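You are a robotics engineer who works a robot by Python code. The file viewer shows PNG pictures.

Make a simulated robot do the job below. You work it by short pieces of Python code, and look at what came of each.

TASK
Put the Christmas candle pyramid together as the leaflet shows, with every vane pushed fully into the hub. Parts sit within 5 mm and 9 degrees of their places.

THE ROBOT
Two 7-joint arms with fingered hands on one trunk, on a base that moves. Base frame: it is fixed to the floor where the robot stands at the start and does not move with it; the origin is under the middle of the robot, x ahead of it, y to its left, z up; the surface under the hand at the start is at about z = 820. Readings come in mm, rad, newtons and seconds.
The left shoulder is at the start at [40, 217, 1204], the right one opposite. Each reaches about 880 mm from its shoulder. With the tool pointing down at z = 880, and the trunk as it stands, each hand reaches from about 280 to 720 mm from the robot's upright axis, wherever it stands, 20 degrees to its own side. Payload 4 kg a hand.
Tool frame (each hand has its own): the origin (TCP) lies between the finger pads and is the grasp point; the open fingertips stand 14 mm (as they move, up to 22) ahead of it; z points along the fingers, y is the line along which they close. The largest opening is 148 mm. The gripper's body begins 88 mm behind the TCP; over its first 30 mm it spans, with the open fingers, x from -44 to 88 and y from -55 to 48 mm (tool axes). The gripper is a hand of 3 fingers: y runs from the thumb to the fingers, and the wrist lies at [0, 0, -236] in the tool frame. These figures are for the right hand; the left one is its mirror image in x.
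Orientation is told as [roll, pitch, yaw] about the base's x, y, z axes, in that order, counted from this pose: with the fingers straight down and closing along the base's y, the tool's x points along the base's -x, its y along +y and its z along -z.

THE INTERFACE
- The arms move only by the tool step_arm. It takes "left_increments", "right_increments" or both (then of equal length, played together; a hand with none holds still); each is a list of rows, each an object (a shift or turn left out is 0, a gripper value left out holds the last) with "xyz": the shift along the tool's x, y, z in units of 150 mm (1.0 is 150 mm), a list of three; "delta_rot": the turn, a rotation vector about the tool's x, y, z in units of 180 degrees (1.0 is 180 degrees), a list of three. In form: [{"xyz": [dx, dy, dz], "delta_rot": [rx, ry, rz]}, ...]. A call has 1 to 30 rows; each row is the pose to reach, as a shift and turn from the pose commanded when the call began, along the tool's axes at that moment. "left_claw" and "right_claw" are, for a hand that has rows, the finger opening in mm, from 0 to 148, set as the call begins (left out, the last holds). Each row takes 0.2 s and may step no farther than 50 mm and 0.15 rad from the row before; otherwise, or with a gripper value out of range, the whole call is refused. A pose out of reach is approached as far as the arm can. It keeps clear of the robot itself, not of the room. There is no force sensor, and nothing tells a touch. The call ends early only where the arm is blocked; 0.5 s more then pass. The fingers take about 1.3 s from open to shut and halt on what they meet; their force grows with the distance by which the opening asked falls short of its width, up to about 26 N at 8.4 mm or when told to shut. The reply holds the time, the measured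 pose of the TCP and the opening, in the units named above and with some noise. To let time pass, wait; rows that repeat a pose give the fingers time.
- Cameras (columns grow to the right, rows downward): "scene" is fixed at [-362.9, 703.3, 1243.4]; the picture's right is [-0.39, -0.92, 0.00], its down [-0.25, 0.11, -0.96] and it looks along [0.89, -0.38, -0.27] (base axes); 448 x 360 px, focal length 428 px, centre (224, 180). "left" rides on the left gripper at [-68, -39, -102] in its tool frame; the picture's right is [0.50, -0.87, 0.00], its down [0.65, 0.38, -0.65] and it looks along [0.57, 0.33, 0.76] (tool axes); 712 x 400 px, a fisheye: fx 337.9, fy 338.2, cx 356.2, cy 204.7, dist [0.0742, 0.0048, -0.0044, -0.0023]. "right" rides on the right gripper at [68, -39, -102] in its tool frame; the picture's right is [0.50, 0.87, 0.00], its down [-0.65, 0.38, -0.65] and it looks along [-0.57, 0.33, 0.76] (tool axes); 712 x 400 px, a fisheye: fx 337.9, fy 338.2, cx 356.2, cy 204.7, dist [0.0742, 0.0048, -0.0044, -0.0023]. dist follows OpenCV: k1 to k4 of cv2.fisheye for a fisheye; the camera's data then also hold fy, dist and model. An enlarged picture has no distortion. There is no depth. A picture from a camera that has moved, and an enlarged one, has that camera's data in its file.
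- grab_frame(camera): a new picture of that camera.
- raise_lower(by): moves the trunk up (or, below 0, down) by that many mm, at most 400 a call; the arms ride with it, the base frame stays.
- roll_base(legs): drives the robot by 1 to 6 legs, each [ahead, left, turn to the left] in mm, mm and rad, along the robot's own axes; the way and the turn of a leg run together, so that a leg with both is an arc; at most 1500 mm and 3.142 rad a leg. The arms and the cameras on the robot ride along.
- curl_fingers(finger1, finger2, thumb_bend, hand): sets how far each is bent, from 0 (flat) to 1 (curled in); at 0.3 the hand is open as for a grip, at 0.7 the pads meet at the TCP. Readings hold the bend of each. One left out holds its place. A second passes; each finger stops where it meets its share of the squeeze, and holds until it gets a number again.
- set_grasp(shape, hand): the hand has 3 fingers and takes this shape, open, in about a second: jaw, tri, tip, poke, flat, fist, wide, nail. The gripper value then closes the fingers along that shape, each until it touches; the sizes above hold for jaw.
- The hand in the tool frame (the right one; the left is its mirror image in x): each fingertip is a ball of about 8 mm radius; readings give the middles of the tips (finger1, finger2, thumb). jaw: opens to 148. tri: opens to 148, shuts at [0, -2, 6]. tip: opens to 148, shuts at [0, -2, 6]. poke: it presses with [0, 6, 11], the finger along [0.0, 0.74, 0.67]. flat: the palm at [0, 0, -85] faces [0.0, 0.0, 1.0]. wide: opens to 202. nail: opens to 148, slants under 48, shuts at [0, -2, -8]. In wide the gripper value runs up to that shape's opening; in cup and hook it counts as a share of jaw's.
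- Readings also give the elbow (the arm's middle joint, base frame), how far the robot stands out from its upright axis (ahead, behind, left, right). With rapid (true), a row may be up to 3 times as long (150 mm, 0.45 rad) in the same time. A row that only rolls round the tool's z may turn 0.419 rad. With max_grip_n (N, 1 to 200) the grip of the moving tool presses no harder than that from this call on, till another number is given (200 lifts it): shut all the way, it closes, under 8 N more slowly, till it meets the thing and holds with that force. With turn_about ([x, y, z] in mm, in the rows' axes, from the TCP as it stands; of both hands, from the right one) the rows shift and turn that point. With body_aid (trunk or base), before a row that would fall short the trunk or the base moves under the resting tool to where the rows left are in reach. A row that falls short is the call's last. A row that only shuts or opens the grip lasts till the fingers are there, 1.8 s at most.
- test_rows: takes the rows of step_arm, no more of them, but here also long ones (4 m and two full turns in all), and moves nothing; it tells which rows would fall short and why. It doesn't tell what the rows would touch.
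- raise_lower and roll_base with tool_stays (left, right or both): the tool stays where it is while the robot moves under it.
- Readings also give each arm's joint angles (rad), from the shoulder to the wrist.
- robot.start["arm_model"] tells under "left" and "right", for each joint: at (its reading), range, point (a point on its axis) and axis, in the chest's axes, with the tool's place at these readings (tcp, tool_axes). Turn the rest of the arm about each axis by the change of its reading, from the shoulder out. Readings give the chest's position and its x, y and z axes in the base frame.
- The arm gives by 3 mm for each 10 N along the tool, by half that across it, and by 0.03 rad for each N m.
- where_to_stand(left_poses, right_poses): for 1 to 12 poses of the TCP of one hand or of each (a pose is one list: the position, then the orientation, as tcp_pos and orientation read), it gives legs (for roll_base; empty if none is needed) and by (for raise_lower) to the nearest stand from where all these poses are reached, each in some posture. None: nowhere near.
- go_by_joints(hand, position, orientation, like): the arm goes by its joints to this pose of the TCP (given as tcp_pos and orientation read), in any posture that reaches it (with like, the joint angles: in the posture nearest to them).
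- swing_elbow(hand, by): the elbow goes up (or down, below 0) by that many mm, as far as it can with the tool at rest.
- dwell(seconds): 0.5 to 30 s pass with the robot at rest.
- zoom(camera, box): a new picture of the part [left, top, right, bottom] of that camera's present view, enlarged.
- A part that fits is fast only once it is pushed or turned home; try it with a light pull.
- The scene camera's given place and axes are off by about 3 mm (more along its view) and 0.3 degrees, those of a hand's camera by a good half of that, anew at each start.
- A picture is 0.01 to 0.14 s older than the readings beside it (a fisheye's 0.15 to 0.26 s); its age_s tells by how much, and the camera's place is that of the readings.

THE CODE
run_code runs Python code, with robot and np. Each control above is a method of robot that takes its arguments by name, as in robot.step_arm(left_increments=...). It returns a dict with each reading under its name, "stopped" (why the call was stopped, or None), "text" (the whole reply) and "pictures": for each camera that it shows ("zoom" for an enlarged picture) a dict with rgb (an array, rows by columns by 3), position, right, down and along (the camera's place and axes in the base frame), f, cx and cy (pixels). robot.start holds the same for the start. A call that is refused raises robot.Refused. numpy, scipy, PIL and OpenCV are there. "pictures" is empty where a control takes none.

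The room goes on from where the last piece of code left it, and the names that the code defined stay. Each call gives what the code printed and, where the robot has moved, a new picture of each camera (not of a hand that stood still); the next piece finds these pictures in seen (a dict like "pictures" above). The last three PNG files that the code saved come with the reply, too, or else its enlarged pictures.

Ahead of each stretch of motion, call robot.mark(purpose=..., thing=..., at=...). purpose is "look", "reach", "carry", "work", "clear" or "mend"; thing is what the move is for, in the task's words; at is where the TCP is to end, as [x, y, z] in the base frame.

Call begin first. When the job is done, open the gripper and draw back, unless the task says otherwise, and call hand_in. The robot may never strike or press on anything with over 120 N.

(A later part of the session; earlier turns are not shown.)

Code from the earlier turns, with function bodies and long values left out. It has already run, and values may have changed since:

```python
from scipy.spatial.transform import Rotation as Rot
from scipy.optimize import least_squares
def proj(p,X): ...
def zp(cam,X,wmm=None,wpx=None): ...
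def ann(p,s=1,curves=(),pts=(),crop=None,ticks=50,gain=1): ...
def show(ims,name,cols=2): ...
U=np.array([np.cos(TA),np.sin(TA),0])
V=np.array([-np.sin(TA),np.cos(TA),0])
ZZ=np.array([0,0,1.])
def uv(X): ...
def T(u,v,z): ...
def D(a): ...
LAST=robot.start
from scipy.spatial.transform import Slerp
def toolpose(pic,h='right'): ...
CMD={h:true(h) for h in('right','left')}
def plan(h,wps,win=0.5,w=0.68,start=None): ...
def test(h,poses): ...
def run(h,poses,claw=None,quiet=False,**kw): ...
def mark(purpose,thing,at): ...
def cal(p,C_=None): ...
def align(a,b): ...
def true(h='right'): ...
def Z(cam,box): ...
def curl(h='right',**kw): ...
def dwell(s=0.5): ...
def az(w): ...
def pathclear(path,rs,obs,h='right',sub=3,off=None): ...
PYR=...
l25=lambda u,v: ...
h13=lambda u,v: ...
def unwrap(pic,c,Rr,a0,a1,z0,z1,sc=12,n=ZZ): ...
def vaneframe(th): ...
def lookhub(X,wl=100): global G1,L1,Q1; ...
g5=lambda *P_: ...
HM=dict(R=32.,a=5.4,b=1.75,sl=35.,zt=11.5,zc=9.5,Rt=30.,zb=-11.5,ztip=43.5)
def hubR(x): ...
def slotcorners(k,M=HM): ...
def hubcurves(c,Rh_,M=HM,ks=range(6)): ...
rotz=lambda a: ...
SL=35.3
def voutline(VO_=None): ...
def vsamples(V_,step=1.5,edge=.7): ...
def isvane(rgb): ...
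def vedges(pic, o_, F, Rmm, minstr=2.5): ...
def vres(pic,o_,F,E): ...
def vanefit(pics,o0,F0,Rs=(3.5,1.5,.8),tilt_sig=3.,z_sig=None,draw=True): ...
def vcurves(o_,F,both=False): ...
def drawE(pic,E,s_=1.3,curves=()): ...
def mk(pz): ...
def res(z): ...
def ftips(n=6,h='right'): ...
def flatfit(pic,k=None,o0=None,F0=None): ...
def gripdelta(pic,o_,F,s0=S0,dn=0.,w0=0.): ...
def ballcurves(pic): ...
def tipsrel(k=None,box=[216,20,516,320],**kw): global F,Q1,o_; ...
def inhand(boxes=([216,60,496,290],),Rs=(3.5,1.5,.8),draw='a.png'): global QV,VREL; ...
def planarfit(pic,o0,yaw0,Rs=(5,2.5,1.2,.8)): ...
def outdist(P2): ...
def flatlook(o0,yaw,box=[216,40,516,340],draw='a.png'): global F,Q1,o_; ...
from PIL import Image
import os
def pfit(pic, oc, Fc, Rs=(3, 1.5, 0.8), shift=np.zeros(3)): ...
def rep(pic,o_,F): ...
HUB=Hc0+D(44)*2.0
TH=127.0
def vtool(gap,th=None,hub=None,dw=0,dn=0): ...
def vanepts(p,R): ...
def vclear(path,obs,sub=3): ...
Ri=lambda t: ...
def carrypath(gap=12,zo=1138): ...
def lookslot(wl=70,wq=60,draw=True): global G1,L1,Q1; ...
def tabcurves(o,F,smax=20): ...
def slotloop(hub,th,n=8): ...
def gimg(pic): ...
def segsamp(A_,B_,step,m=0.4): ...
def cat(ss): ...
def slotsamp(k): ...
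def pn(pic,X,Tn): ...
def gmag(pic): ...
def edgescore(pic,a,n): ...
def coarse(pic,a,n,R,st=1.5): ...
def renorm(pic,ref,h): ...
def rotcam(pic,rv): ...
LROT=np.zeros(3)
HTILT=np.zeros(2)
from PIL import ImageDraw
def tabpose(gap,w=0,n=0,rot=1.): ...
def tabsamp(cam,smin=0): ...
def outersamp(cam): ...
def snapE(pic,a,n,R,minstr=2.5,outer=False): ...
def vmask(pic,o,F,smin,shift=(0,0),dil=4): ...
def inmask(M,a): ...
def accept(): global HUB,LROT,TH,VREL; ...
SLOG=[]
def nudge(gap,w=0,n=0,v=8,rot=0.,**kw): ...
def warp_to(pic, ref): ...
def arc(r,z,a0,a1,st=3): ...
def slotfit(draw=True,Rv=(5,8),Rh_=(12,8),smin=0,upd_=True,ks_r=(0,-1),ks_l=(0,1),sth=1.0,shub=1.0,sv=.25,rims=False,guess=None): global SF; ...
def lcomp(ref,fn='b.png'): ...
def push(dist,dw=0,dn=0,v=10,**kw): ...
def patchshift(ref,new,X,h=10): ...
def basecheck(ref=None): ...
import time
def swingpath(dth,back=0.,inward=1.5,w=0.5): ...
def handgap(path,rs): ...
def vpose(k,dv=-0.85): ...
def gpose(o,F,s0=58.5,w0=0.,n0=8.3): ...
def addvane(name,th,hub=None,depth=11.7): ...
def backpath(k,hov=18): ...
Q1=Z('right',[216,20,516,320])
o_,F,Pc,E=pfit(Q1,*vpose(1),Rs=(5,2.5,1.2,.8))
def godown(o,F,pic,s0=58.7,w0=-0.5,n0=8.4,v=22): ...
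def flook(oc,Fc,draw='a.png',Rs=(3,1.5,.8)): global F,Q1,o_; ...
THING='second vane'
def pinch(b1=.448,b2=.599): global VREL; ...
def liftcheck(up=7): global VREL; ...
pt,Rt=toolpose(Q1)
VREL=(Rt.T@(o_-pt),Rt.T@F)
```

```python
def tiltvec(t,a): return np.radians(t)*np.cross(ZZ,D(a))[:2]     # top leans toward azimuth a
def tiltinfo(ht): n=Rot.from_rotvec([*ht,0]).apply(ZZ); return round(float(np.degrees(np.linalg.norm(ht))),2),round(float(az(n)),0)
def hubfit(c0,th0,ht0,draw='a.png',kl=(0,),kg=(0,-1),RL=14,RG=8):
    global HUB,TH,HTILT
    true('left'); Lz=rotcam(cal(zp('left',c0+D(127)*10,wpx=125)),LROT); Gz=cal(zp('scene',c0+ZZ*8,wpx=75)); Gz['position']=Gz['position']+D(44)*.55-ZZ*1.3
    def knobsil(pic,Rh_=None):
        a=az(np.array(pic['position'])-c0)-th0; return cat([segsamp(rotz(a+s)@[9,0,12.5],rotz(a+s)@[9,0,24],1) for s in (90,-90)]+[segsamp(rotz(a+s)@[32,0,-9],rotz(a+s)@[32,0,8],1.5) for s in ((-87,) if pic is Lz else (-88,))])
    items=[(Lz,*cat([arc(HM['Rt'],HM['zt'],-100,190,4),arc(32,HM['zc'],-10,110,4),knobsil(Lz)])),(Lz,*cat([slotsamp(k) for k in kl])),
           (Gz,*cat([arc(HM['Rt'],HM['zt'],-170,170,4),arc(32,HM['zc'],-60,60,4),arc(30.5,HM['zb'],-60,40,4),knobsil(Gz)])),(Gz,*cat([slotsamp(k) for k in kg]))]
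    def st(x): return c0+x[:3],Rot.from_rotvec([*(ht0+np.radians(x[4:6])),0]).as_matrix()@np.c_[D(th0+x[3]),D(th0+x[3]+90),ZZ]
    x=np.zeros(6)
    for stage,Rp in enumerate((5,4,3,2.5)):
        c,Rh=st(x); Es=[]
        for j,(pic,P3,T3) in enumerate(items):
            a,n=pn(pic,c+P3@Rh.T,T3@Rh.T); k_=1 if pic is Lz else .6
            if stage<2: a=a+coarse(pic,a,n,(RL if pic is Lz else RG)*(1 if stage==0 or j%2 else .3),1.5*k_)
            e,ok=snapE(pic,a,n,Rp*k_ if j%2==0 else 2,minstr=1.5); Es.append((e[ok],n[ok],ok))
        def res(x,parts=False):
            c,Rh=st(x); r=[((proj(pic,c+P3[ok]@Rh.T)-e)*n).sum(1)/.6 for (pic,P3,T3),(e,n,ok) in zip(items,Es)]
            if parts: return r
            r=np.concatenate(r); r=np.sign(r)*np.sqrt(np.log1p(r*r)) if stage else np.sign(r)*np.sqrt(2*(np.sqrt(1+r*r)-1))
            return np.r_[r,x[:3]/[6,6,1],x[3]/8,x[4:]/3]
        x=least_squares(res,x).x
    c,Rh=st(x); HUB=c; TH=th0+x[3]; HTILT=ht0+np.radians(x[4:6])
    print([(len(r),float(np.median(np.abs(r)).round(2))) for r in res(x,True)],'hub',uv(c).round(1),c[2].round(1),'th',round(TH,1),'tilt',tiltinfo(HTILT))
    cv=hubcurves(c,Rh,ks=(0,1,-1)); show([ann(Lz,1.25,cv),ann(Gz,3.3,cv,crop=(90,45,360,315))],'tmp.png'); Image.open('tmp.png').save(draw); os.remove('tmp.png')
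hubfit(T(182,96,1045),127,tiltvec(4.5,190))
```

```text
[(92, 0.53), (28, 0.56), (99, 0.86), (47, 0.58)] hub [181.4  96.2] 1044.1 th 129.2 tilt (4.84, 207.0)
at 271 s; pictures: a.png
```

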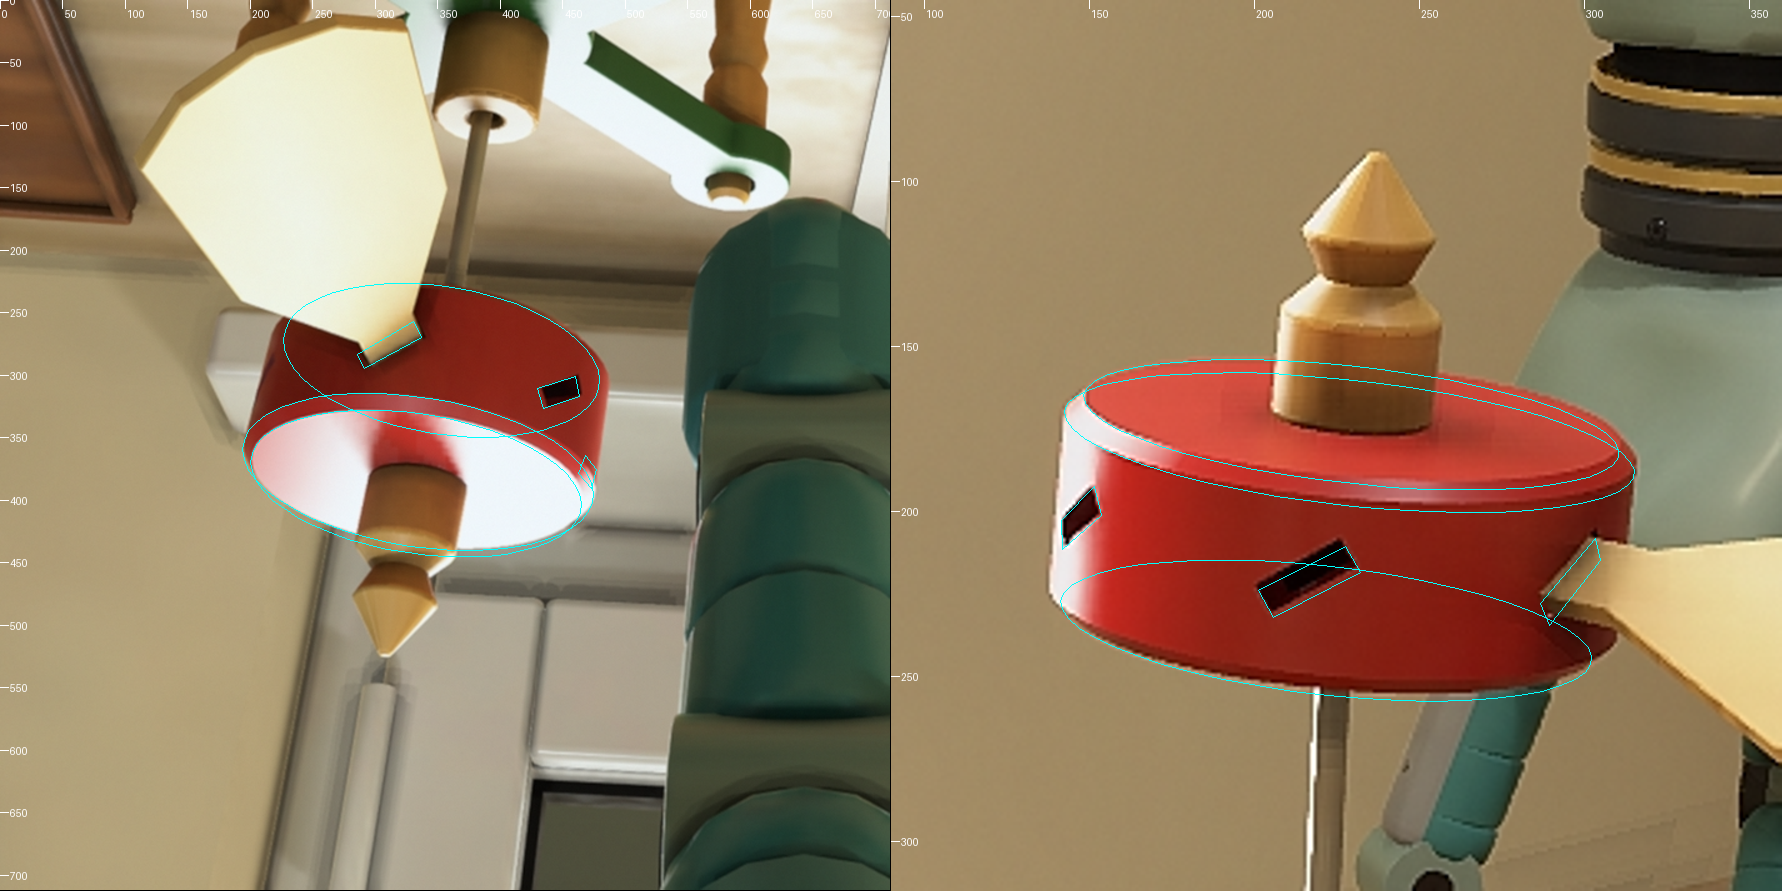

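```python
RS=np.array([[1,0,0],[0,np.cos(np.radians(SL)),-np.sin(np.radians(SL))],[0,np.sin(np.radians(SL)),np.cos(np.radians(SL))]])
def slotframe(): return Rot.from_rotvec([*HTILT,0]).as_matrix()@np.c_[D(TH),D(TH+90),ZZ]@RS
ERRS=-1.7*U+0.5*V+2.4*ZZ
def vtool(gap,dw=0,dn=0):
    F=slotframe(); o=HUB+F@[32+gap,dw,dn]; Rt=F@VREL[1].T; return o-Rt@VREL[0]-ERRS,Rt
def carrypath(gap=8,zo=1138):
    p,R=CMD['right']; pe,Re=vtool(gap)
    Rv=align(Re[:,2],-ZZ)@Re
    s1=Slerp([0,1],Rot.from_matrix([R,Rv])); s2=Slerp([0,1],Rot.from_matrix([Rv,Re]))
    Rm_=lambda a,b: (s2(b).as_matrix()@Rv.T)@s1(a).as_matrix()
    return plan('right',[(p+ZZ*45,R,110),(T(350,-110,1080),Rm_(.5,.1),220),(T(215,62,zo),Rm_(.9,.35),220),(pe+ZZ*66+D(TH)*4,Rm_(1,.6),190),(pe+ZZ*15+D(TH)*3,Re,110),(pe,Re,40)],win=0.6)
def slotfit(draw=True,Rv=(5,8),Rh_=(14,8),smin=0,upd_=True,ks_r=(0,-1),sth=1.5,shub=1.5,sv=.3,rims=False,guess=None,stilt=.8,lsh=None):
    global SF
    true('left'); true('right'); H0=HUB.copy() if guess is None else HUB+guess; TH0=TH; X=H0+slotframe()[:,0]*36
    Qw=Z('right',[216,40,516,340]); pt,Rt=toolpose(Qw); ov,Fv=pt+Rt@VREL[0],Rt@VREL[1]
    Qz=cal(renorm(zp('right',X,wpx=119),Qw,'right')); Qw=cal(Qw); Lz=cal(zp('left',X,wpx=125))
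    def st(x):
        Rh=Rot.from_rotvec([*(HTILT+np.radians(x[4:6])),0]).as_matrix()@np.c_[D(TH0+x[3]),D(TH0+x[3]+90),ZZ]
        Fx=Fv@Rot.from_rotvec(np.radians(x[9:12])).as_matrix(); ox=ov+Fv@x[6:9]+(Fv-Fx)@[65,0,0]
        return H0+x[:3],Rh,ox,Fx,rotcam(Lz,LROT+np.radians(x[12:15]))
    items=[('v','Qz',*tabsamp('right',smin),1),('v','L',*tabsamp('left',smin),1),('v','Qw',*outersamp('right'),1),('v','L',*outersamp('left'),.5)]
    items+=[('h','Qz',*cat([arc(HM['Rt'],HM['zt'],-45,10),arc(32,HM['zc'],-45,15),arc(32,HM['zb']+2,-50,-12)]+[slotsamp(k) for k in ks_r if k]),1 if rims else .5),
            ('h','L',*cat([arc(HM['Rt'],HM['zt'],-100,190,4),arc(32,HM['zc'],-10,110,4)]),1 if rims else .4)]
    if not rims: items+=[('h','Qz',*slotsamp(0),1.5),('h','L',*slotsamp(0),1.5)]
    gmag(Lz)
    def world(it,S_):
        c,Rh,ox,Fx,Lx=S_; pic={'Qz':Qz,'Qw':Qw,'L':Lx}[it[1]]
        return (pic,c+it[2]@Rh.T,it[3]@Rh.T) if it[0]=='h' else (pic,ox+it[2]@Fx.T,it[3]@Fx.T)
    x=np.zeros(15)
    for stage,Rp in enumerate((3,3.5,3,2.5)):
        S_=st(x); Es=[]; sh={'L':np.zeros(2),'Qz':np.zeros(2)}; hs={}
        for j,it in enumerate(items):
            pic,Xw,Tw=world(it,S_); a,n=pn(pic,Xw,Tw); vis=np.ones(len(a),bool); outer=False
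            if it[0]=='v':
                cen=proj(pic,S_[2]+np.outer(np.clip(it[2][:,0],3,100),S_[3][:,0])); n=n*np.sign(((a-cen)*n).sum(1))[:,None]; outer=it[1]!='Qw'
                if stage==0 and not (rims and it[1]=='L'):
                    if j<2: sh[it[1]]=coarse(pic,a,n,Rv[j],1); a=a+sh[it[1]]
                    elif it[1]=='L': a=a+sh['L']+coarse(pic,a+sh['L'],n,3,1)
                    else: a=a+coarse(pic,a,n,3,1)
            else:
                M=vmask(pic,S_[2],S_[3],max(smin-1,0),sh[it[1]])
                if stage==0:
                    R_=Rh_[it[1]=='L'] if j<6 else (9,5)[it[1]=='L']; best=(-1,None); a0=a+((sh['L'] if it[1]=='L' else 0) if j<6 else hs[it[1]])
                    for dx in np.arange(-R_,R_+.1,1.5 if j<6 else 1):
                        for dy in np.arange(-R_,R_+.1,1.5 if j<6 else 1):
                            b=a0+[dx,dy]; k=~inmask(M,b); s=edgescore(pic,b[k],n[k]) if k.any() else 0
                            if s>best[0]: best=(s,b)
                    if j<6: hs[it[1]]=(best[1]-a)[0]
                    a=best[1]
                vis=~inmask(M,a)
            e,ok=snapE(pic,a,n,Rp,outer=outer,minstr=1.5); ok&=vis; Es.append((e[ok],n[ok],ok))
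        wt=np.concatenate([np.full(len(e),it[4]) for it,(e,n,ok) in zip(items,Es)])
        def res(x,parts=False):
            S_=st(x); r=[]
            for it,(e,n,ok) in zip(items,Es):
                pic,Xw,_=world(it,S_); r.append(((proj(pic,Xw[ok])-e)*n).sum(1)/(.6 if it[1]!='Qz' else 1.2) if ok.any() else np.zeros(0))
            if parts: return r
            r=np.concatenate(r); r=np.sign(r)*np.sqrt(np.log1p(r*r)) if stage else np.sign(r)*np.sqrt(2*(np.sqrt(1+r*r)-1))
            ex=[]
            if rims: dd=(S_[1]@RS).T@(S_[2]+S_[3][:,0]*smin-S_[0]); ex=[dd[1]/.4,dd[2]/.2]
            return np.concatenate([r*.5*wt,ex,x[:3]/shub,x[3:4]/sth,x[4:6]/stilt,x[6:9]/sv,x[9:12]/(np.array([2.,1.2,1.])*sv),x[12:15]/.25])
        x=least_squares(res,x).x
    c,Rh,ox,Fx,Lx=st(x); Fs=Rh@RS; ht=HTILT+np.radians(x[4:6])
    d=Fs.T@(ox-c)-[32,0,0]; rv=np.degrees(Rot.from_matrix(Fs.T@Fx).as_rotvec())
    print('n/med',[(len(r),float(np.median(np.abs(r)).round(2)) if len(r) else 0) for r in res(x,True)]); print('x',x.round(2))
    print(f'TAB gap {d[0]:.2f} w {d[1]:.2f} n {d[2]:.2f} rot(roll,pitch,yaw) {rv.round(2)} hub uv {uv(c).round(2)} z {c[2]:.2f} th {TH0+x[3]:.2f} tilt {tiltinfo(ht)}')
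    SF=dict(c=c,Rh=Rh,o=ox,F=Fx,Fs=Fs,d=d,rv=rv,pt=pt,Rt=Rt,L=Lx,Qz=Qz,Qw=Qw,lrot=LROT+np.radians(x[12:15]),th=TH0+x[3],ht=ht)
    if upd_: accept()
    if draw:
        cv=tabcurves(ox,Fx)+[slotloop(np.zeros(3),0)@np.array([D(0),D(90),ZZ]).T@Rh.T+c]+hubcurves(c,Rh,ks=())[:2]
        W_=Image.new('RGB',(1500,936)); k_=1.5
        for raw in (0,1):
          for j,(key,pic,s,hw) in enumerate((('Qz',Qz,2.2,170),('L',Lx,4.4,85))):
            if not raw: s/=k_; hw=int(hw*k_)
            u,v=proj(pic,c+Rh[:,0]*(36 if raw or j==0 else 25))[0].astype(int); cr=(u-hw,int(v-hw*.62),u+hw,int(v+hw*.62)); im=ann(pic,s,[] if raw else cv,crop=cr,ticks=0); dr=ImageDraw.Draw(im)
            if not raw:
              for it,(e,n,ok) in zip(items,Es):
                if it[1]==key:
                    for q_ in (e-cr[:2])*s: dr.ellipse([q_[0]-1,q_[1]-1,q_[0]+1,q_[1]+1],fill=(0,255,0))
            W_.paste(im,(j*750,raw*468))
        W_.save('a.png')
    return d,rv
def accept():
    global HUB,TH,LROT,VREL,HTILT
    HUB=SF['c']; TH=SF['th']; LROT=SF['lrot']; HTILT=SF['ht']; VREL=(SF['Rt'].T@(SF['o']-SF['pt']),SF['Rt'].T@SF['F'])
path=carrypath(); r=test('right',path); a_,b_=pathclear(path,[55,27,27],PYR),vclear(path,PYR); print(a_,b_)
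if 'every row' in r['text'] and a_[0][0]>12 and b_[0][0]>3:
    mark('carry',THING,path[-1][0]); run('right',path); slotfit(upd_=False,Rv=(6,16),Rh_=(26,16),shub=2.5)
```

```text
25 rows: every row is in reach
right fingertips at the last pose, as now bent (base frame): [[325.0, 304.0, 1044.0], [391.0, 279.0, 1033.0], [367.0, 247.0, 1056.0]]
[(23.6, 'knob', 'f2t', 16), (38.2, 'v0_-17', 'tht', 24), (41.0, 'hub', 'thd', 24), (43.2, 'v0_-8', 'tht', 24), (48.6, 'v0_0', 'tht', 24)] [(2.8, 'hub', 24), (16.0, 'knob', 18), (26.5, 'v0_-8', 24), (31.8, 'v0_0', 24)]
at 271 s; pictures: scene
```

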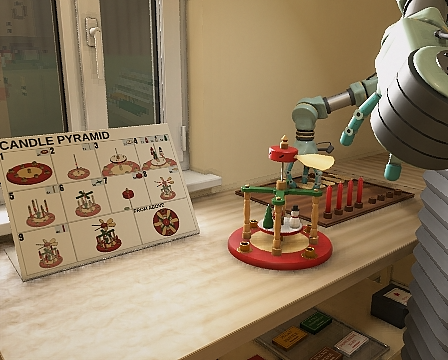

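```python
mark('carry',THING,path[-1][0]); run('right',path); slotfit(upd_=False,Rv=(6,16),Rh_=(26,16),shub=2.5)
```

```text
t=277.2 right uv=[121.4  173.13] z=1050.4 err=[-1.97 -1.51  2.38] rot=[ 0.06 -0.07 -0.07] w=56.8 bend=[0.45, 0.6, 0.6] q=[1.735, 0.077, -1.728, 0.866, -1.876, 2.435, 2.656] elbow=[177. -34.],1251.8 chest=1195.8 stopped=None
n/med [(64, 0.15), (31, 0.25), (52, 0.55), (15, 0.79), (81, 0.19), (99, 0.45), (36, 0.34), (32, 0.29)]
x [-0.68 -1.84  0.31 -1.38 -0.72  1.15 -0.31  0.03  0.28 -0.01 -0.3   0.23 -0.09 -0.12 -0.03]
TAB gap 8.36 w 0.32 n -0.87 rot(roll,pitch,yaw) [-1.32  0.84  1.02] hub uv [180.31  94.55] z 1044.36 th 127.81 tilt (3.5, 211.0)
at 277 s; pictures: scene, right, a.png
```

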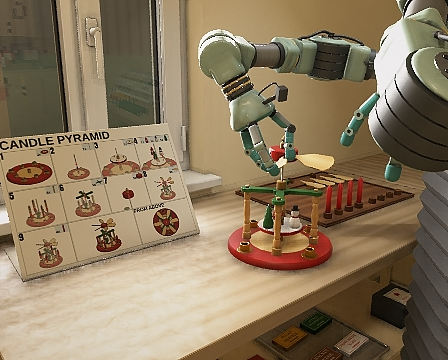

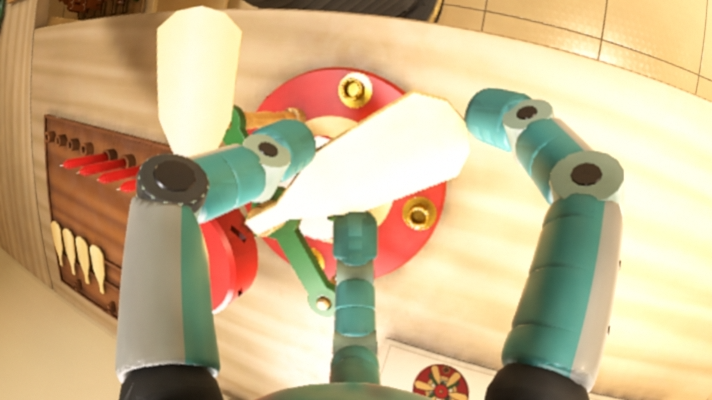

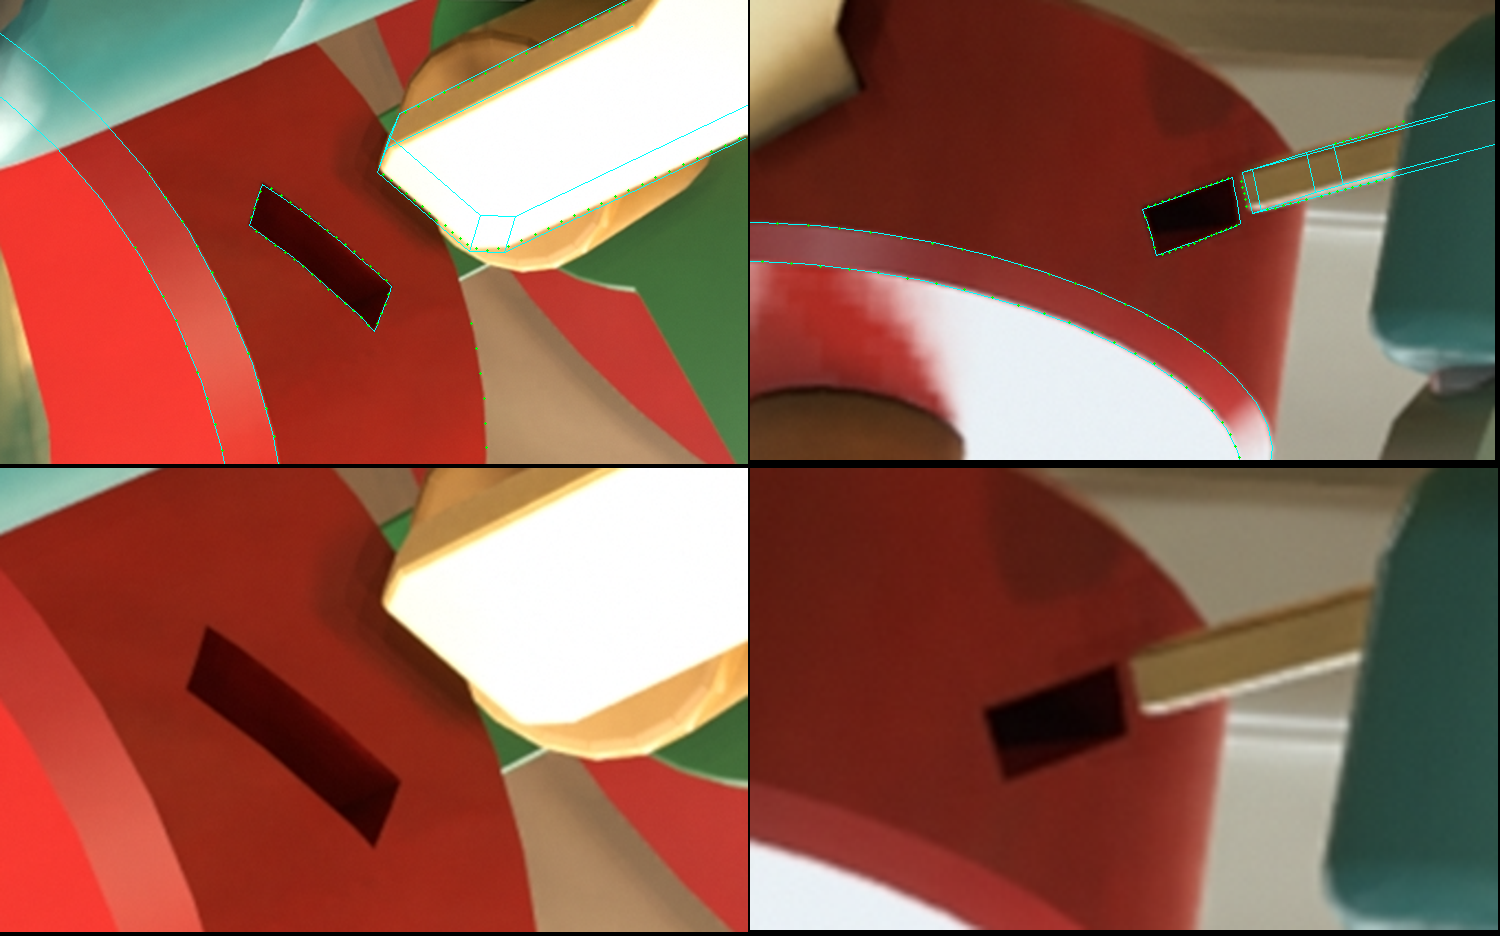

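```python
accept(); nudge(1.3,0,0,v=10,rot=.8)
```

```text
t=278.5 right uv=[128.16 168.41] z=1051.1 err=[-1.07 -1.57  2.32] rot=[ 0.03 -0.05  0.13] w=56.8 bend=[0.45, 0.6, 0.6] q=[1.737, 0.087, -1.742, 0.848, -1.869, 2.454, 2.63] elbow=[180. -38.],1251.8 chest=1195.8 stopped=None
n/med [(66, 0.16), (34, 0.23), (50, 0.51), (10, 0.45), (16, 0.66), (88, 0.24), (16, 0.42), (15, 0.31)]
x [ 1.18  0.71  1.12 -0.13 -0.03 -0.07 -0.    0.02  0.02 -0.11 -0.07  0.08  0.08 -0.23  0.03]
TAB gap -0.34 w -1.13 n -1.56 rot(roll,pitch,yaw) [-0.39  0.3   0.63] hub uv [181.64  94.95] z 1045.48 th 127.68 tilt (3.53, 210.0)
asked [-7.06 -0.32  0.87] got [-8.71 -1.45 -0.69]
at 278 s; pictures: scene, right, a.png
```

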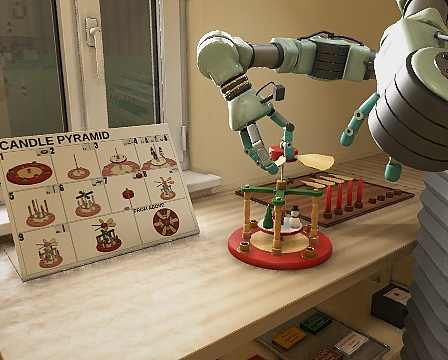

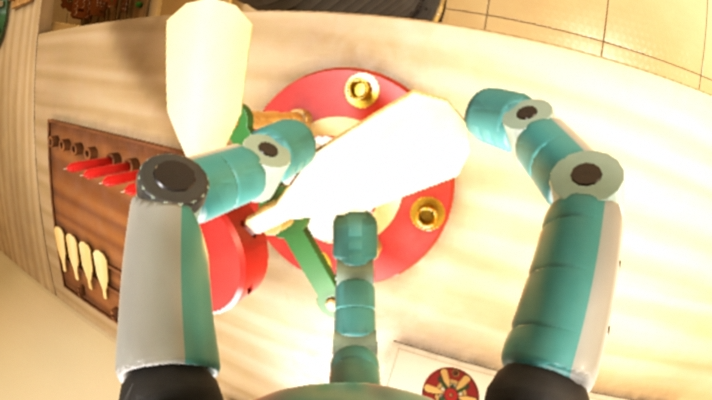

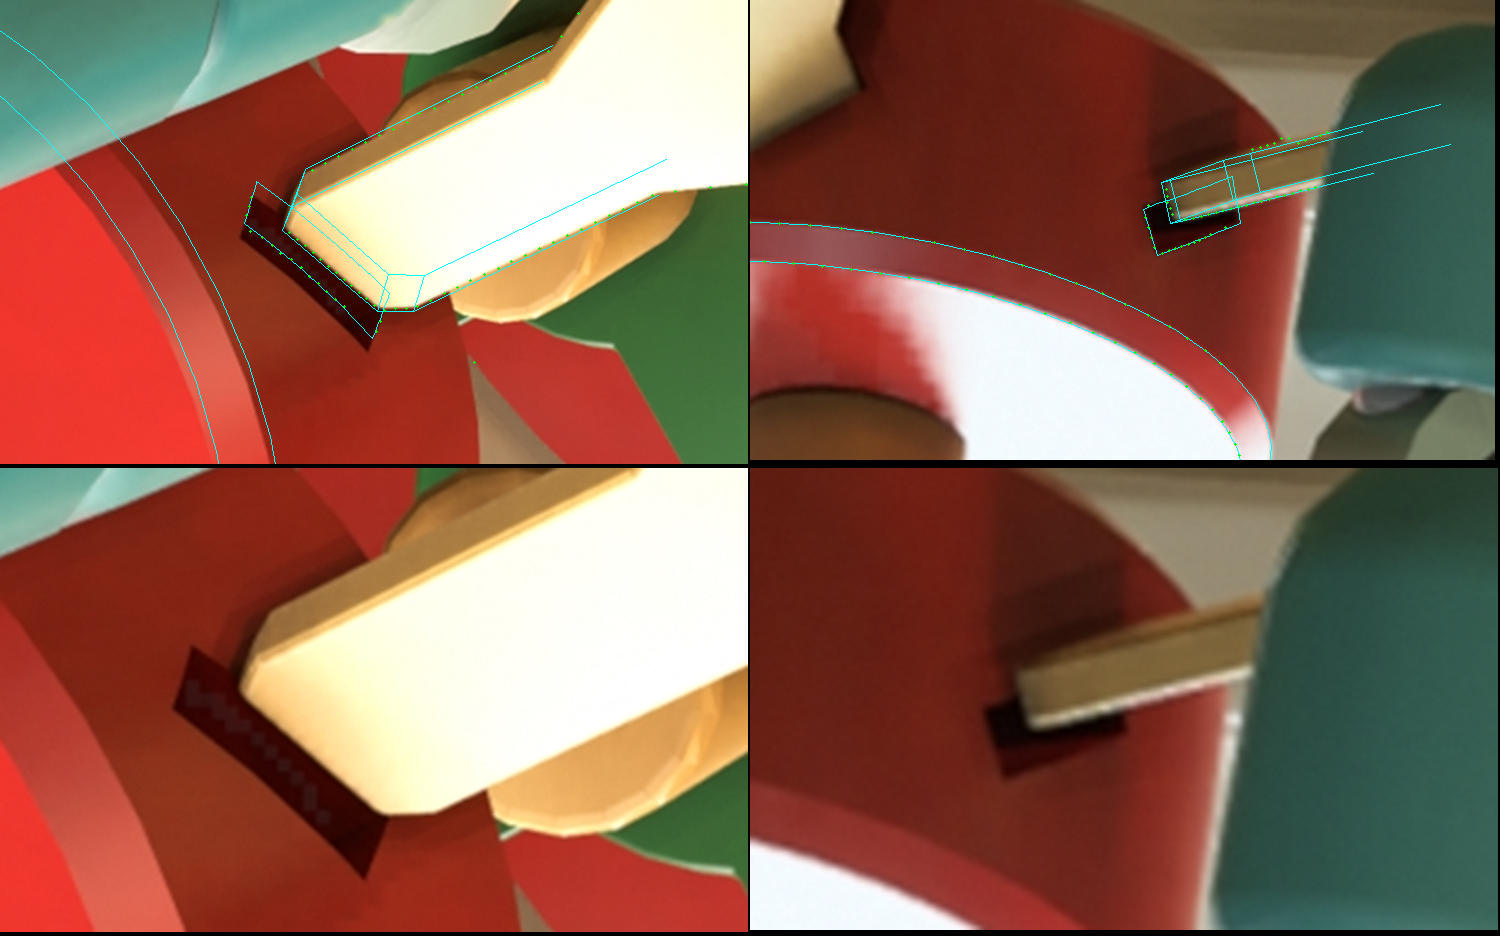

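```python
def redsnap_score(pic,a,n):
    return edgescore(pic,a,n)
def slotfit(draw=True,Rv=(5,8),Rh_=(22,10),smin=0,upd_=False,ks_r=(0,-1),sth=1.5,shub=1.5,sv=.3,rims=False,guess=None,stilt=.6):
    global SF
    true('left'); true('right'); H0=HUB.copy() if guess is None else HUB+guess; TH0=TH; X=H0+slotframe()[:,0]*36
    Qw=Z('right',[216,40,516,340]); pt,Rt=toolpose(Qw); ov,Fv=pt+Rt@VREL[0],Rt@VREL[1]
    Qz=cal(renorm(zp('right',X,wpx=119),Qw,'right')); Qw=cal(Qw); Lz=cal(zp('left',X,wpx=125))
    def st(x):
        Rh=Rot.from_rotvec([*(HTILT+np.radians(x[4:6])),0]).as_matrix()@np.c_[D(TH0+x[3]),D(TH0+x[3]+90),ZZ]
        Fx=Fv@Rot.from_rotvec(np.radians(x[9:12])).as_matrix(); ox=ov+Fv@x[6:9]+(Fv-Fx)@[65,0,0]
        return H0+x[:3],Rh,ox,Fx,rotcam(Lz,LROT+np.radians(x[12:15]))
    items=[('v','Qz',*tabsamp('right',smin),1),('v','L',*tabsamp('left',smin),1),('v','Qw',*outersamp('right'),1),('v','L',*outersamp('left'),.5)]
    items+=[('h','Qz',*cat([arc(HM['Rt'],HM['zt'],-45,10,2),arc(32,HM['zc'],-45,15,2),arc(32,HM['zb']+2,-50,-12,1.5)]+[slotsamp(k) for k in ks_r if k]),1 if rims else .5),
            ('h','L',*cat([arc(HM['Rt'],HM['zt'],-100,190,4),arc(32,HM['zc'],-10,110,4)]),1 if rims else .4)]
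    if not rims: items+=[('h','Qz',*slotsamp(0),1.5),('h','L',*slotsamp(0),1.5)]
    gmag(Lz)
    def world(it,S_):
        c,Rh,ox,Fx,Lx=S_; pic={'Qz':Qz,'Qw':Qw,'L':Lx}[it[1]]
        return (pic,c+it[2]@Rh.T,it[3]@Rh.T) if it[0]=='h' else (pic,ox+it[2]@Fx.T,it[3]@Fx.T)
    def search(pic,a,n,M,R_,stp):
        best=(-1,None)
        for dx in np.arange(-R_,R_+.1,stp):
            for dy in np.arange(-R_,R_+.1,stp):
                b=a+[dx,dy]; k=~inmask(M,b); s=edgescore(pic,b[k],n[k]) if k.any() else 0
                if s>best[0]: best=(s,np.array([dx,dy]))
        return best[1]
    x=np.zeros(15)
    for stage,Rp in enumerate((3,3.5,3,2.5)):
        S_=st(x); Es=[]; sh={'L':np.zeros(2),'Qz':np.zeros(2)}; hs={}
        for j,it in enumerate(items):
            pic,Xw,Tw=world(it,S_); a,n=pn(pic,Xw,Tw); vis=np.ones(len(a),bool); outer=False
            if it[0]=='v':
                cen=proj(pic,S_[2]+np.outer(np.clip(it[2][:,0],3,100),S_[3][:,0])); n=n*np.sign(((a-cen)*n).sum(1))[:,None]; outer=it[1]!='Qw'
                if stage==0 and not (rims and it[1]=='L'):
                    if j<2: sh[it[1]]=coarse(pic,a,n,Rv[j],1); a=a+sh[it[1]]
                    elif it[1]=='L': a=a+sh['L']+coarse(pic,a+sh['L'],n,3,1)
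                    else: a=a+coarse(pic,a,n,3,1)
            else:
                M=vmask(pic,S_[2],S_[3],max(smin-1,0),sh[it[1]],dil=7 if stage==0 and it[1]=='Qz' else 4)
                if stage==0:
                    if j<6:
                        al=[pn(*world(i2,S_)) for i2 in items[4:] if i2[1]==it[1]]; b0=sh['L'] if it[1]=='L' else np.zeros(2)
                        hs[it[1]]=b0+search(pic,np.concatenate([q_[0] for q_ in al])+b0,np.concatenate([q_[1] for q_ in al]),M,Rh_[it[1]=='L'],1.5)
                    a=a+hs[it[1]]; a=a+search(pic,a,n,M,4,1)
                vis=~inmask(M,a)
            e,ok=snapE(pic,a,n,Rp,outer=outer,minstr=1.5); ok&=vis; Es.append((e[ok],n[ok],ok))
        wt=np.concatenate([np.full(len(e),it[4]) for it,(e,n,ok) in zip(items,Es)])
        def res(x,parts=False):
            S_=st(x); r=[]
            for it,(e,n,ok) in zip(items,Es):
                pic,Xw,_=world(it,S_); r.append(((proj(pic,Xw[ok])-e)*n).sum(1)/(.6 if it[1]!='Qz' else 1.2) if ok.any() else np.zeros(0))
            if parts: return r
            r=np.concatenate(r); r=np.sign(r)*np.sqrt(np.log1p(r*r)) if stage else np.sign(r)*np.sqrt(2*(np.sqrt(1+r*r)-1))
            ex=[]
            if rims: dd=(S_[1]@RS).T@(S_[2]+S_[3][:,0]*smin-S_[0]); ex=[dd[1]/.4,dd[2]/.2]
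            return np.concatenate([r*.5*wt,ex,x[:3]/shub,x[3:4]/sth,x[4:6]/stilt,x[6:9]/sv,x[9:12]/(np.array([2.,1.2,1.])*sv),x[12:15]/.25])
        x=least_squares(res,x).x
    c,Rh,ox,Fx,Lx=st(x); Fs=Rh@RS; ht=HTILT+np.radians(x[4:6])
    d=Fs.T@(ox-c)-[32,0,0]; rv=np.degrees(Rot.from_matrix(Fs.T@Fx).as_rotvec())
    ns=[len(r) for r in res(x,True)]; print('n/med',[(len(r),float(np.median(np.abs(r)).round(2)) if len(r) else 0) for r in res(x,True)]); print('x',x.round(2))
    print(f'TAB gap {d[0]:.2f} w {d[1]:.2f} n {d[2]:.2f} rot(roll,pitch,yaw) {rv.round(2)} hub uv {uv(c).round(2)} z {c[2]:.2f} th {TH0+x[3]:.2f} tilt {tiltinfo(ht)}')
    SF=dict(c=c,Rh=Rh,o=ox,F=Fx,Fs=Fs,d=d,rv=rv,pt=pt,Rt=Rt,L=Lx,Qz=Qz,Qw=Qw,lrot=LROT+np.radians(x[12:15]),th=TH0+x[3],ht=ht,ns=ns)
    if upd_: accept()
    if draw:
        cv=tabcurves(ox,Fx)+[slotloop(np.zeros(3),0)@np.array([D(0),D(90),ZZ]).T@Rh.T+c]+hubcurves(c,Rh,ks=())[:2]
        W_=Image.new('RGB',(1500,936)); k_=1.5
        for raw in (0,1):
          for j,(key,pic,s,hw) in enumerate((('Qz',Qz,2.2,170),('L',Lx,4.4,85))):
            if not raw: s/=k_; hw=int(hw*k_)
            u,v=proj(pic,c+Rh[:,0]*(36 if raw or j==0 else 25))[0].astype(int); cr=(u-hw,int(v-hw*.62),u+hw,int(v+hw*.62)); im=ann(pic,s,[] if raw else cv,crop=cr,ticks=0); dr=ImageDraw.Draw(im)
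            if not raw:
              for it,(e,n,ok) in zip(items,Es):
                if it[1]==key:
                    for q_ in (e-cr[:2])*s: dr.ellipse([q_[0]-1,q_[1]-1,q_[0]+1,q_[1]+1],fill=(0,255,0))
            W_.paste(im,(j*750,raw*468))
        W_.save('a.png')
    return d,rv
slotfit()
```

```text
n/med [(66, 0.17), (34, 0.2), (50, 0.45), (11, 0.23), (91, 0.2), (88, 0.37), (23, 0.21), (19, 0.25)]
x [ 1.23 -0.02 -0.26  0.12  0.01 -0.03 -0.    0.03  0.04  0.08 -0.02 -0.01 -0.06 -0.02 -0.03]
TAB gap 0.63 w -0.36 n -1.65 rot(roll,pitch,yaw) [-0.28  0.2   0.53] hub uv [182.82  94.63] z 1045.22 th 127.80 tilt (3.56, 210.0)
at 278 s; pictures: a.png
```

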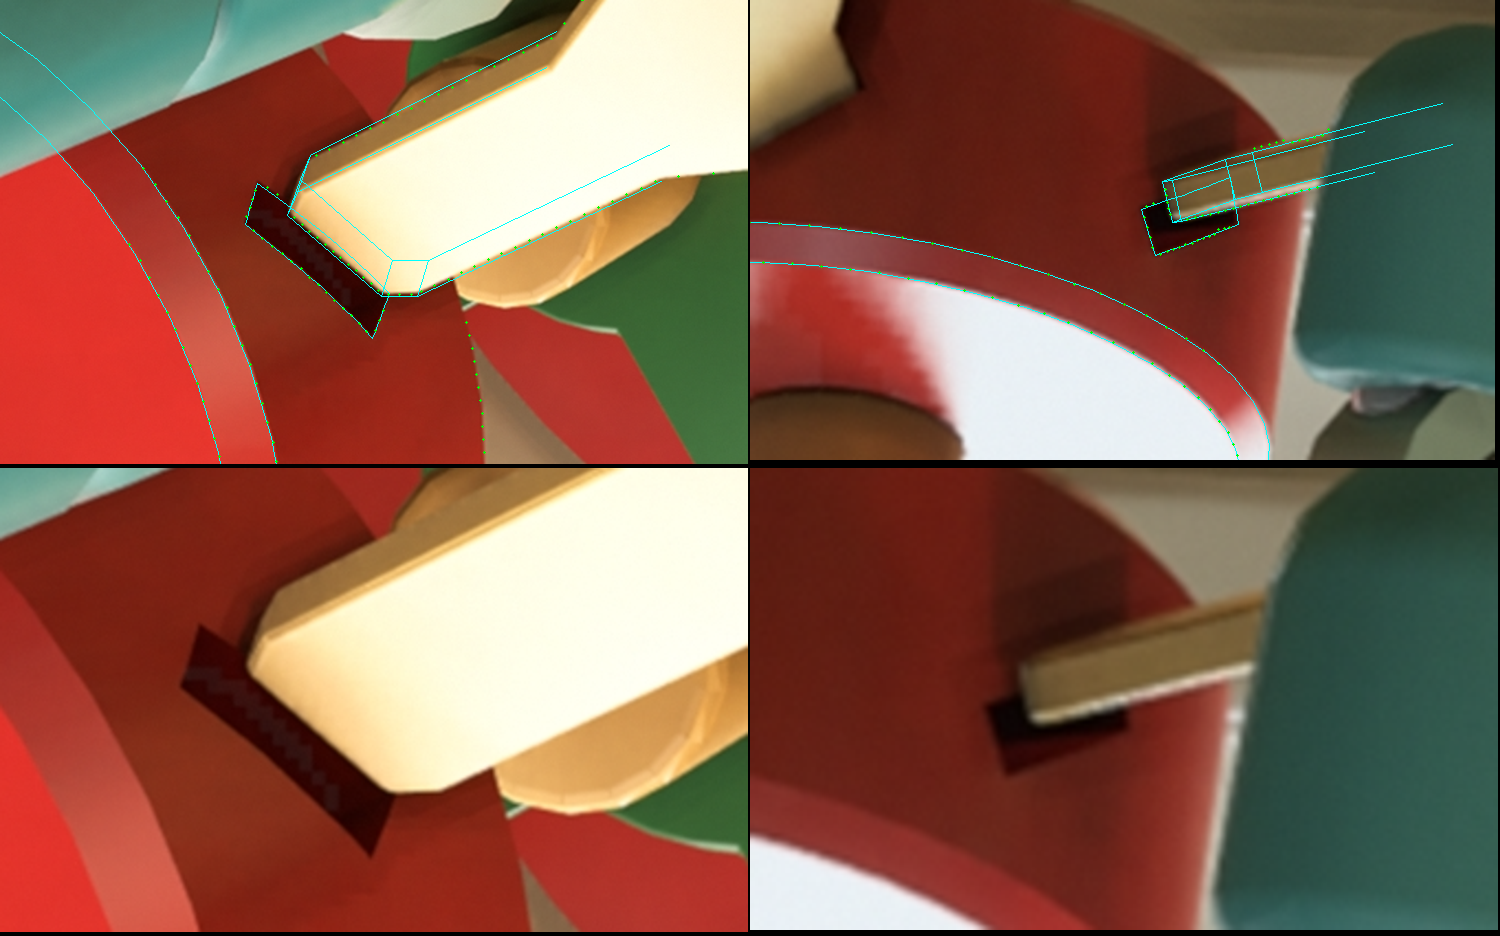

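```python
def nudge(gap,w=0,n=0,v=8,rot=0.,**kw):
    accept(); d0=SF['d'].copy(); pn_,Rn_=tabpose(gap,w,n,rot); mark('carry',THING,pn_)
    run('right',plan('right',[(pn_,Rn_,v)],win=0.2))
    d,rv=slotfit(**kw); SLOG.append((d0,np.array([gap,w,n]),d.copy())); print('asked',(np.array([gap,w,n])-d0).round(2),'got',(d-d0).round(2))
nudge(1.1,0,0.1,v=6)
```

```text
t=279.4 right uv=[127.46 168.8 ] z=1052.0 err=[-1.84 -2.15  1.55] rot=[ 0.   -0.1   0.16] w=56.8 bend=[0.45, 0.6, 0.6] q=[1.738, 0.082, -1.747, 0.84, -1.869, 2.459, 2.621] elbow=[178. -35.],1253.8 chest=1195.8 stopped=None
n/med [(65, 0.15), (29, 0.36), (50, 0.57), (12, 1.26), (53, 0.87), (92, 0.24), (14, 0.93), (7, 0.33)]
x [-2.25  0.76 -1.03  0.35  0.01  0.15  0.01 -0.02 -0.01  0.02 -0.06  0.06  0.06  0.24  0.15]
TAB gap 0.98 w 0.50 n 0.60 rot(roll,pitch,yaw) [-0.31  0.    0.17] hub uv [180.83  95.92] z 1044.18 th 128.16 tilt (3.46, 212.0)
asked [0.47 0.36 1.75] got [0.35 0.87 2.25]
at 279 s; pictures: scene, a.png
```

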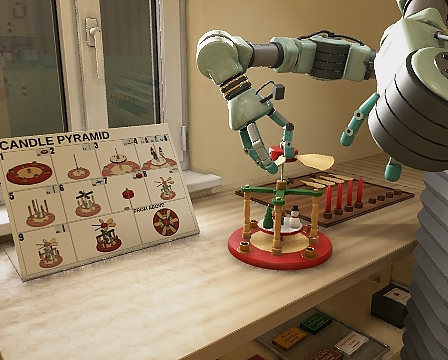

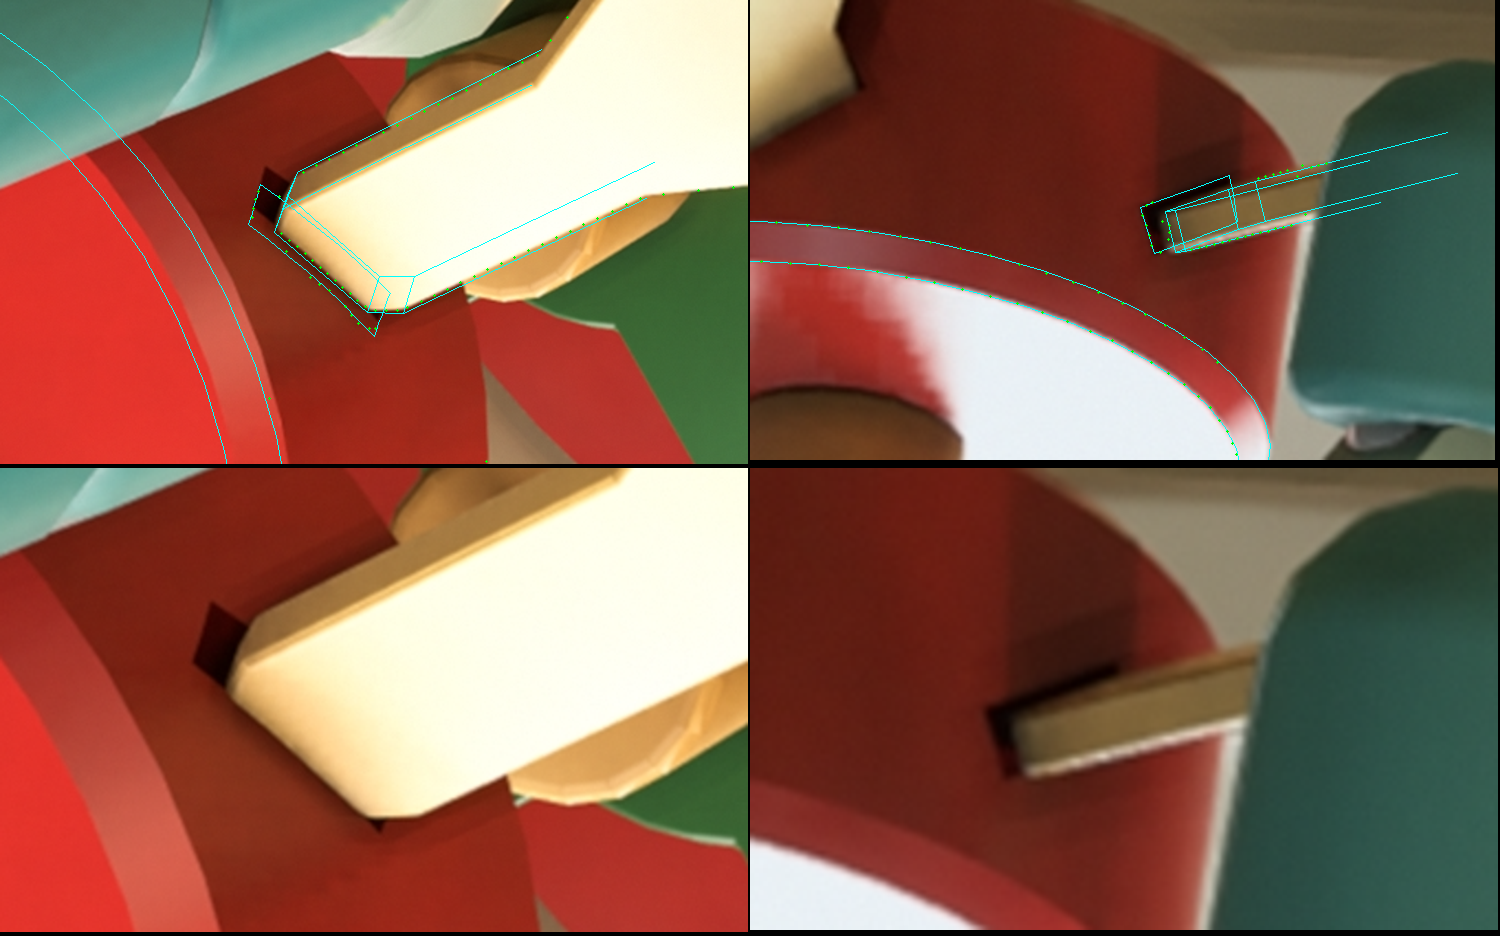

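```python
slotfit.__defaults__=tuple((42,12) if d==(22,10) else d for d in slotfit.__defaults__)
t0=time.time(); slotfit(shub=2.5); print(time.time()-t0)
```

```text
n/med [(65, 0.17), (30, 0.46), (49, 0.58), (11, 0.7), (118, 0.22), (92, 0.48), (7, 0.09), (4, 0.14)]
x [-3.79  0.73 -0.58  0.01  0.02  0.14  0.02  0.01  0.02 -0.02 -0.08  0.07  0.14  0.27  0.17]
TAB gap -0.20 w -0.38 n 0.62 rot(roll,pitch,yaw) [-0.34  0.18  0.46] hub uv [179.34  96.27] z 1044.64 th 127.82 tilt (3.47, 212.0)
6.031245231628418
at 279 s; pictures: a.png
```

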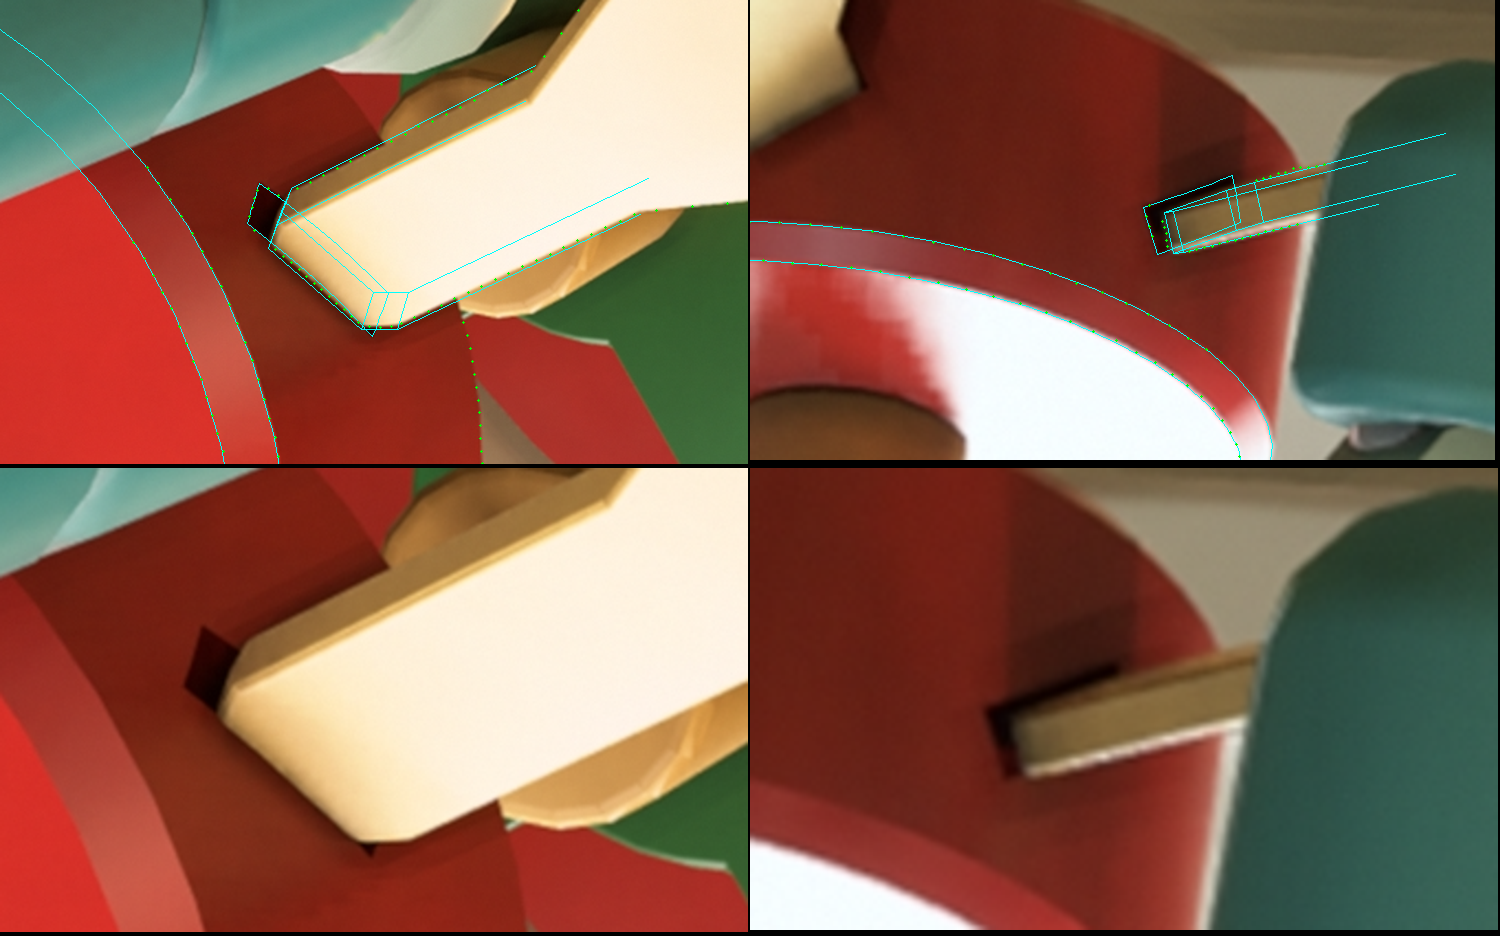

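```python
def enter(dn=None,depth=3.5,dw=None,**kw):
    accept(); d0=SF['d'].copy(); w_=d0[1]*.4 if dw is None else dw; n_=0 if dn is None else dn
    p1,R1=tabpose(d0[0],w_,n_,0); p2,_=tabpose(-depth,w_,n_,0); mark('carry',THING,p2)
    run('right',plan('right',[(p1,R1,3),(p2,R1,8)],win=0.2))
    d,rv=slotfit(smin=depth+1.5,shub=2.5,**kw); print('got',(d-d0).round(2))
enter(-0.05)
```

```text
t=280.7 right uv=[128.93 166.92] z=1050.9 err=[-2.22 -1.14  0.9 ] rot=[ 0.07 -0.11  0.17] w=56.8 bend=[0.45, 0.6, 0.6] q=[1.737, 0.094, -1.742, 0.857, -1.869, 2.452, 2.632] elbow=[181. -41.],1253.0 chest=1195.8 stopped=None
n/med [(46, 0.12), (20, 0.22), (49, 0.43), (10, 0.47), (75, 0.67), (101, 0.27), (20, 0.38), (4, 1.85)]
x [ 1.9  -0.47 -0.6  -0.13 -0.22 -0.11 -0.01  0.04  0.05  0.1  -0.08  0.02  0.05  0.02 -0.09]
TAB gap -2.18 w -0.42 n 0.14 rot(roll,pitch,yaw) [-0.47 -0.05  0.76] hub uv [181.06  95.35] z 1044.04 th 127.69 tilt (3.4, 208.0)
got [-1.98 -0.04 -0.48]
at 281 s; pictures: scene, a.png
```

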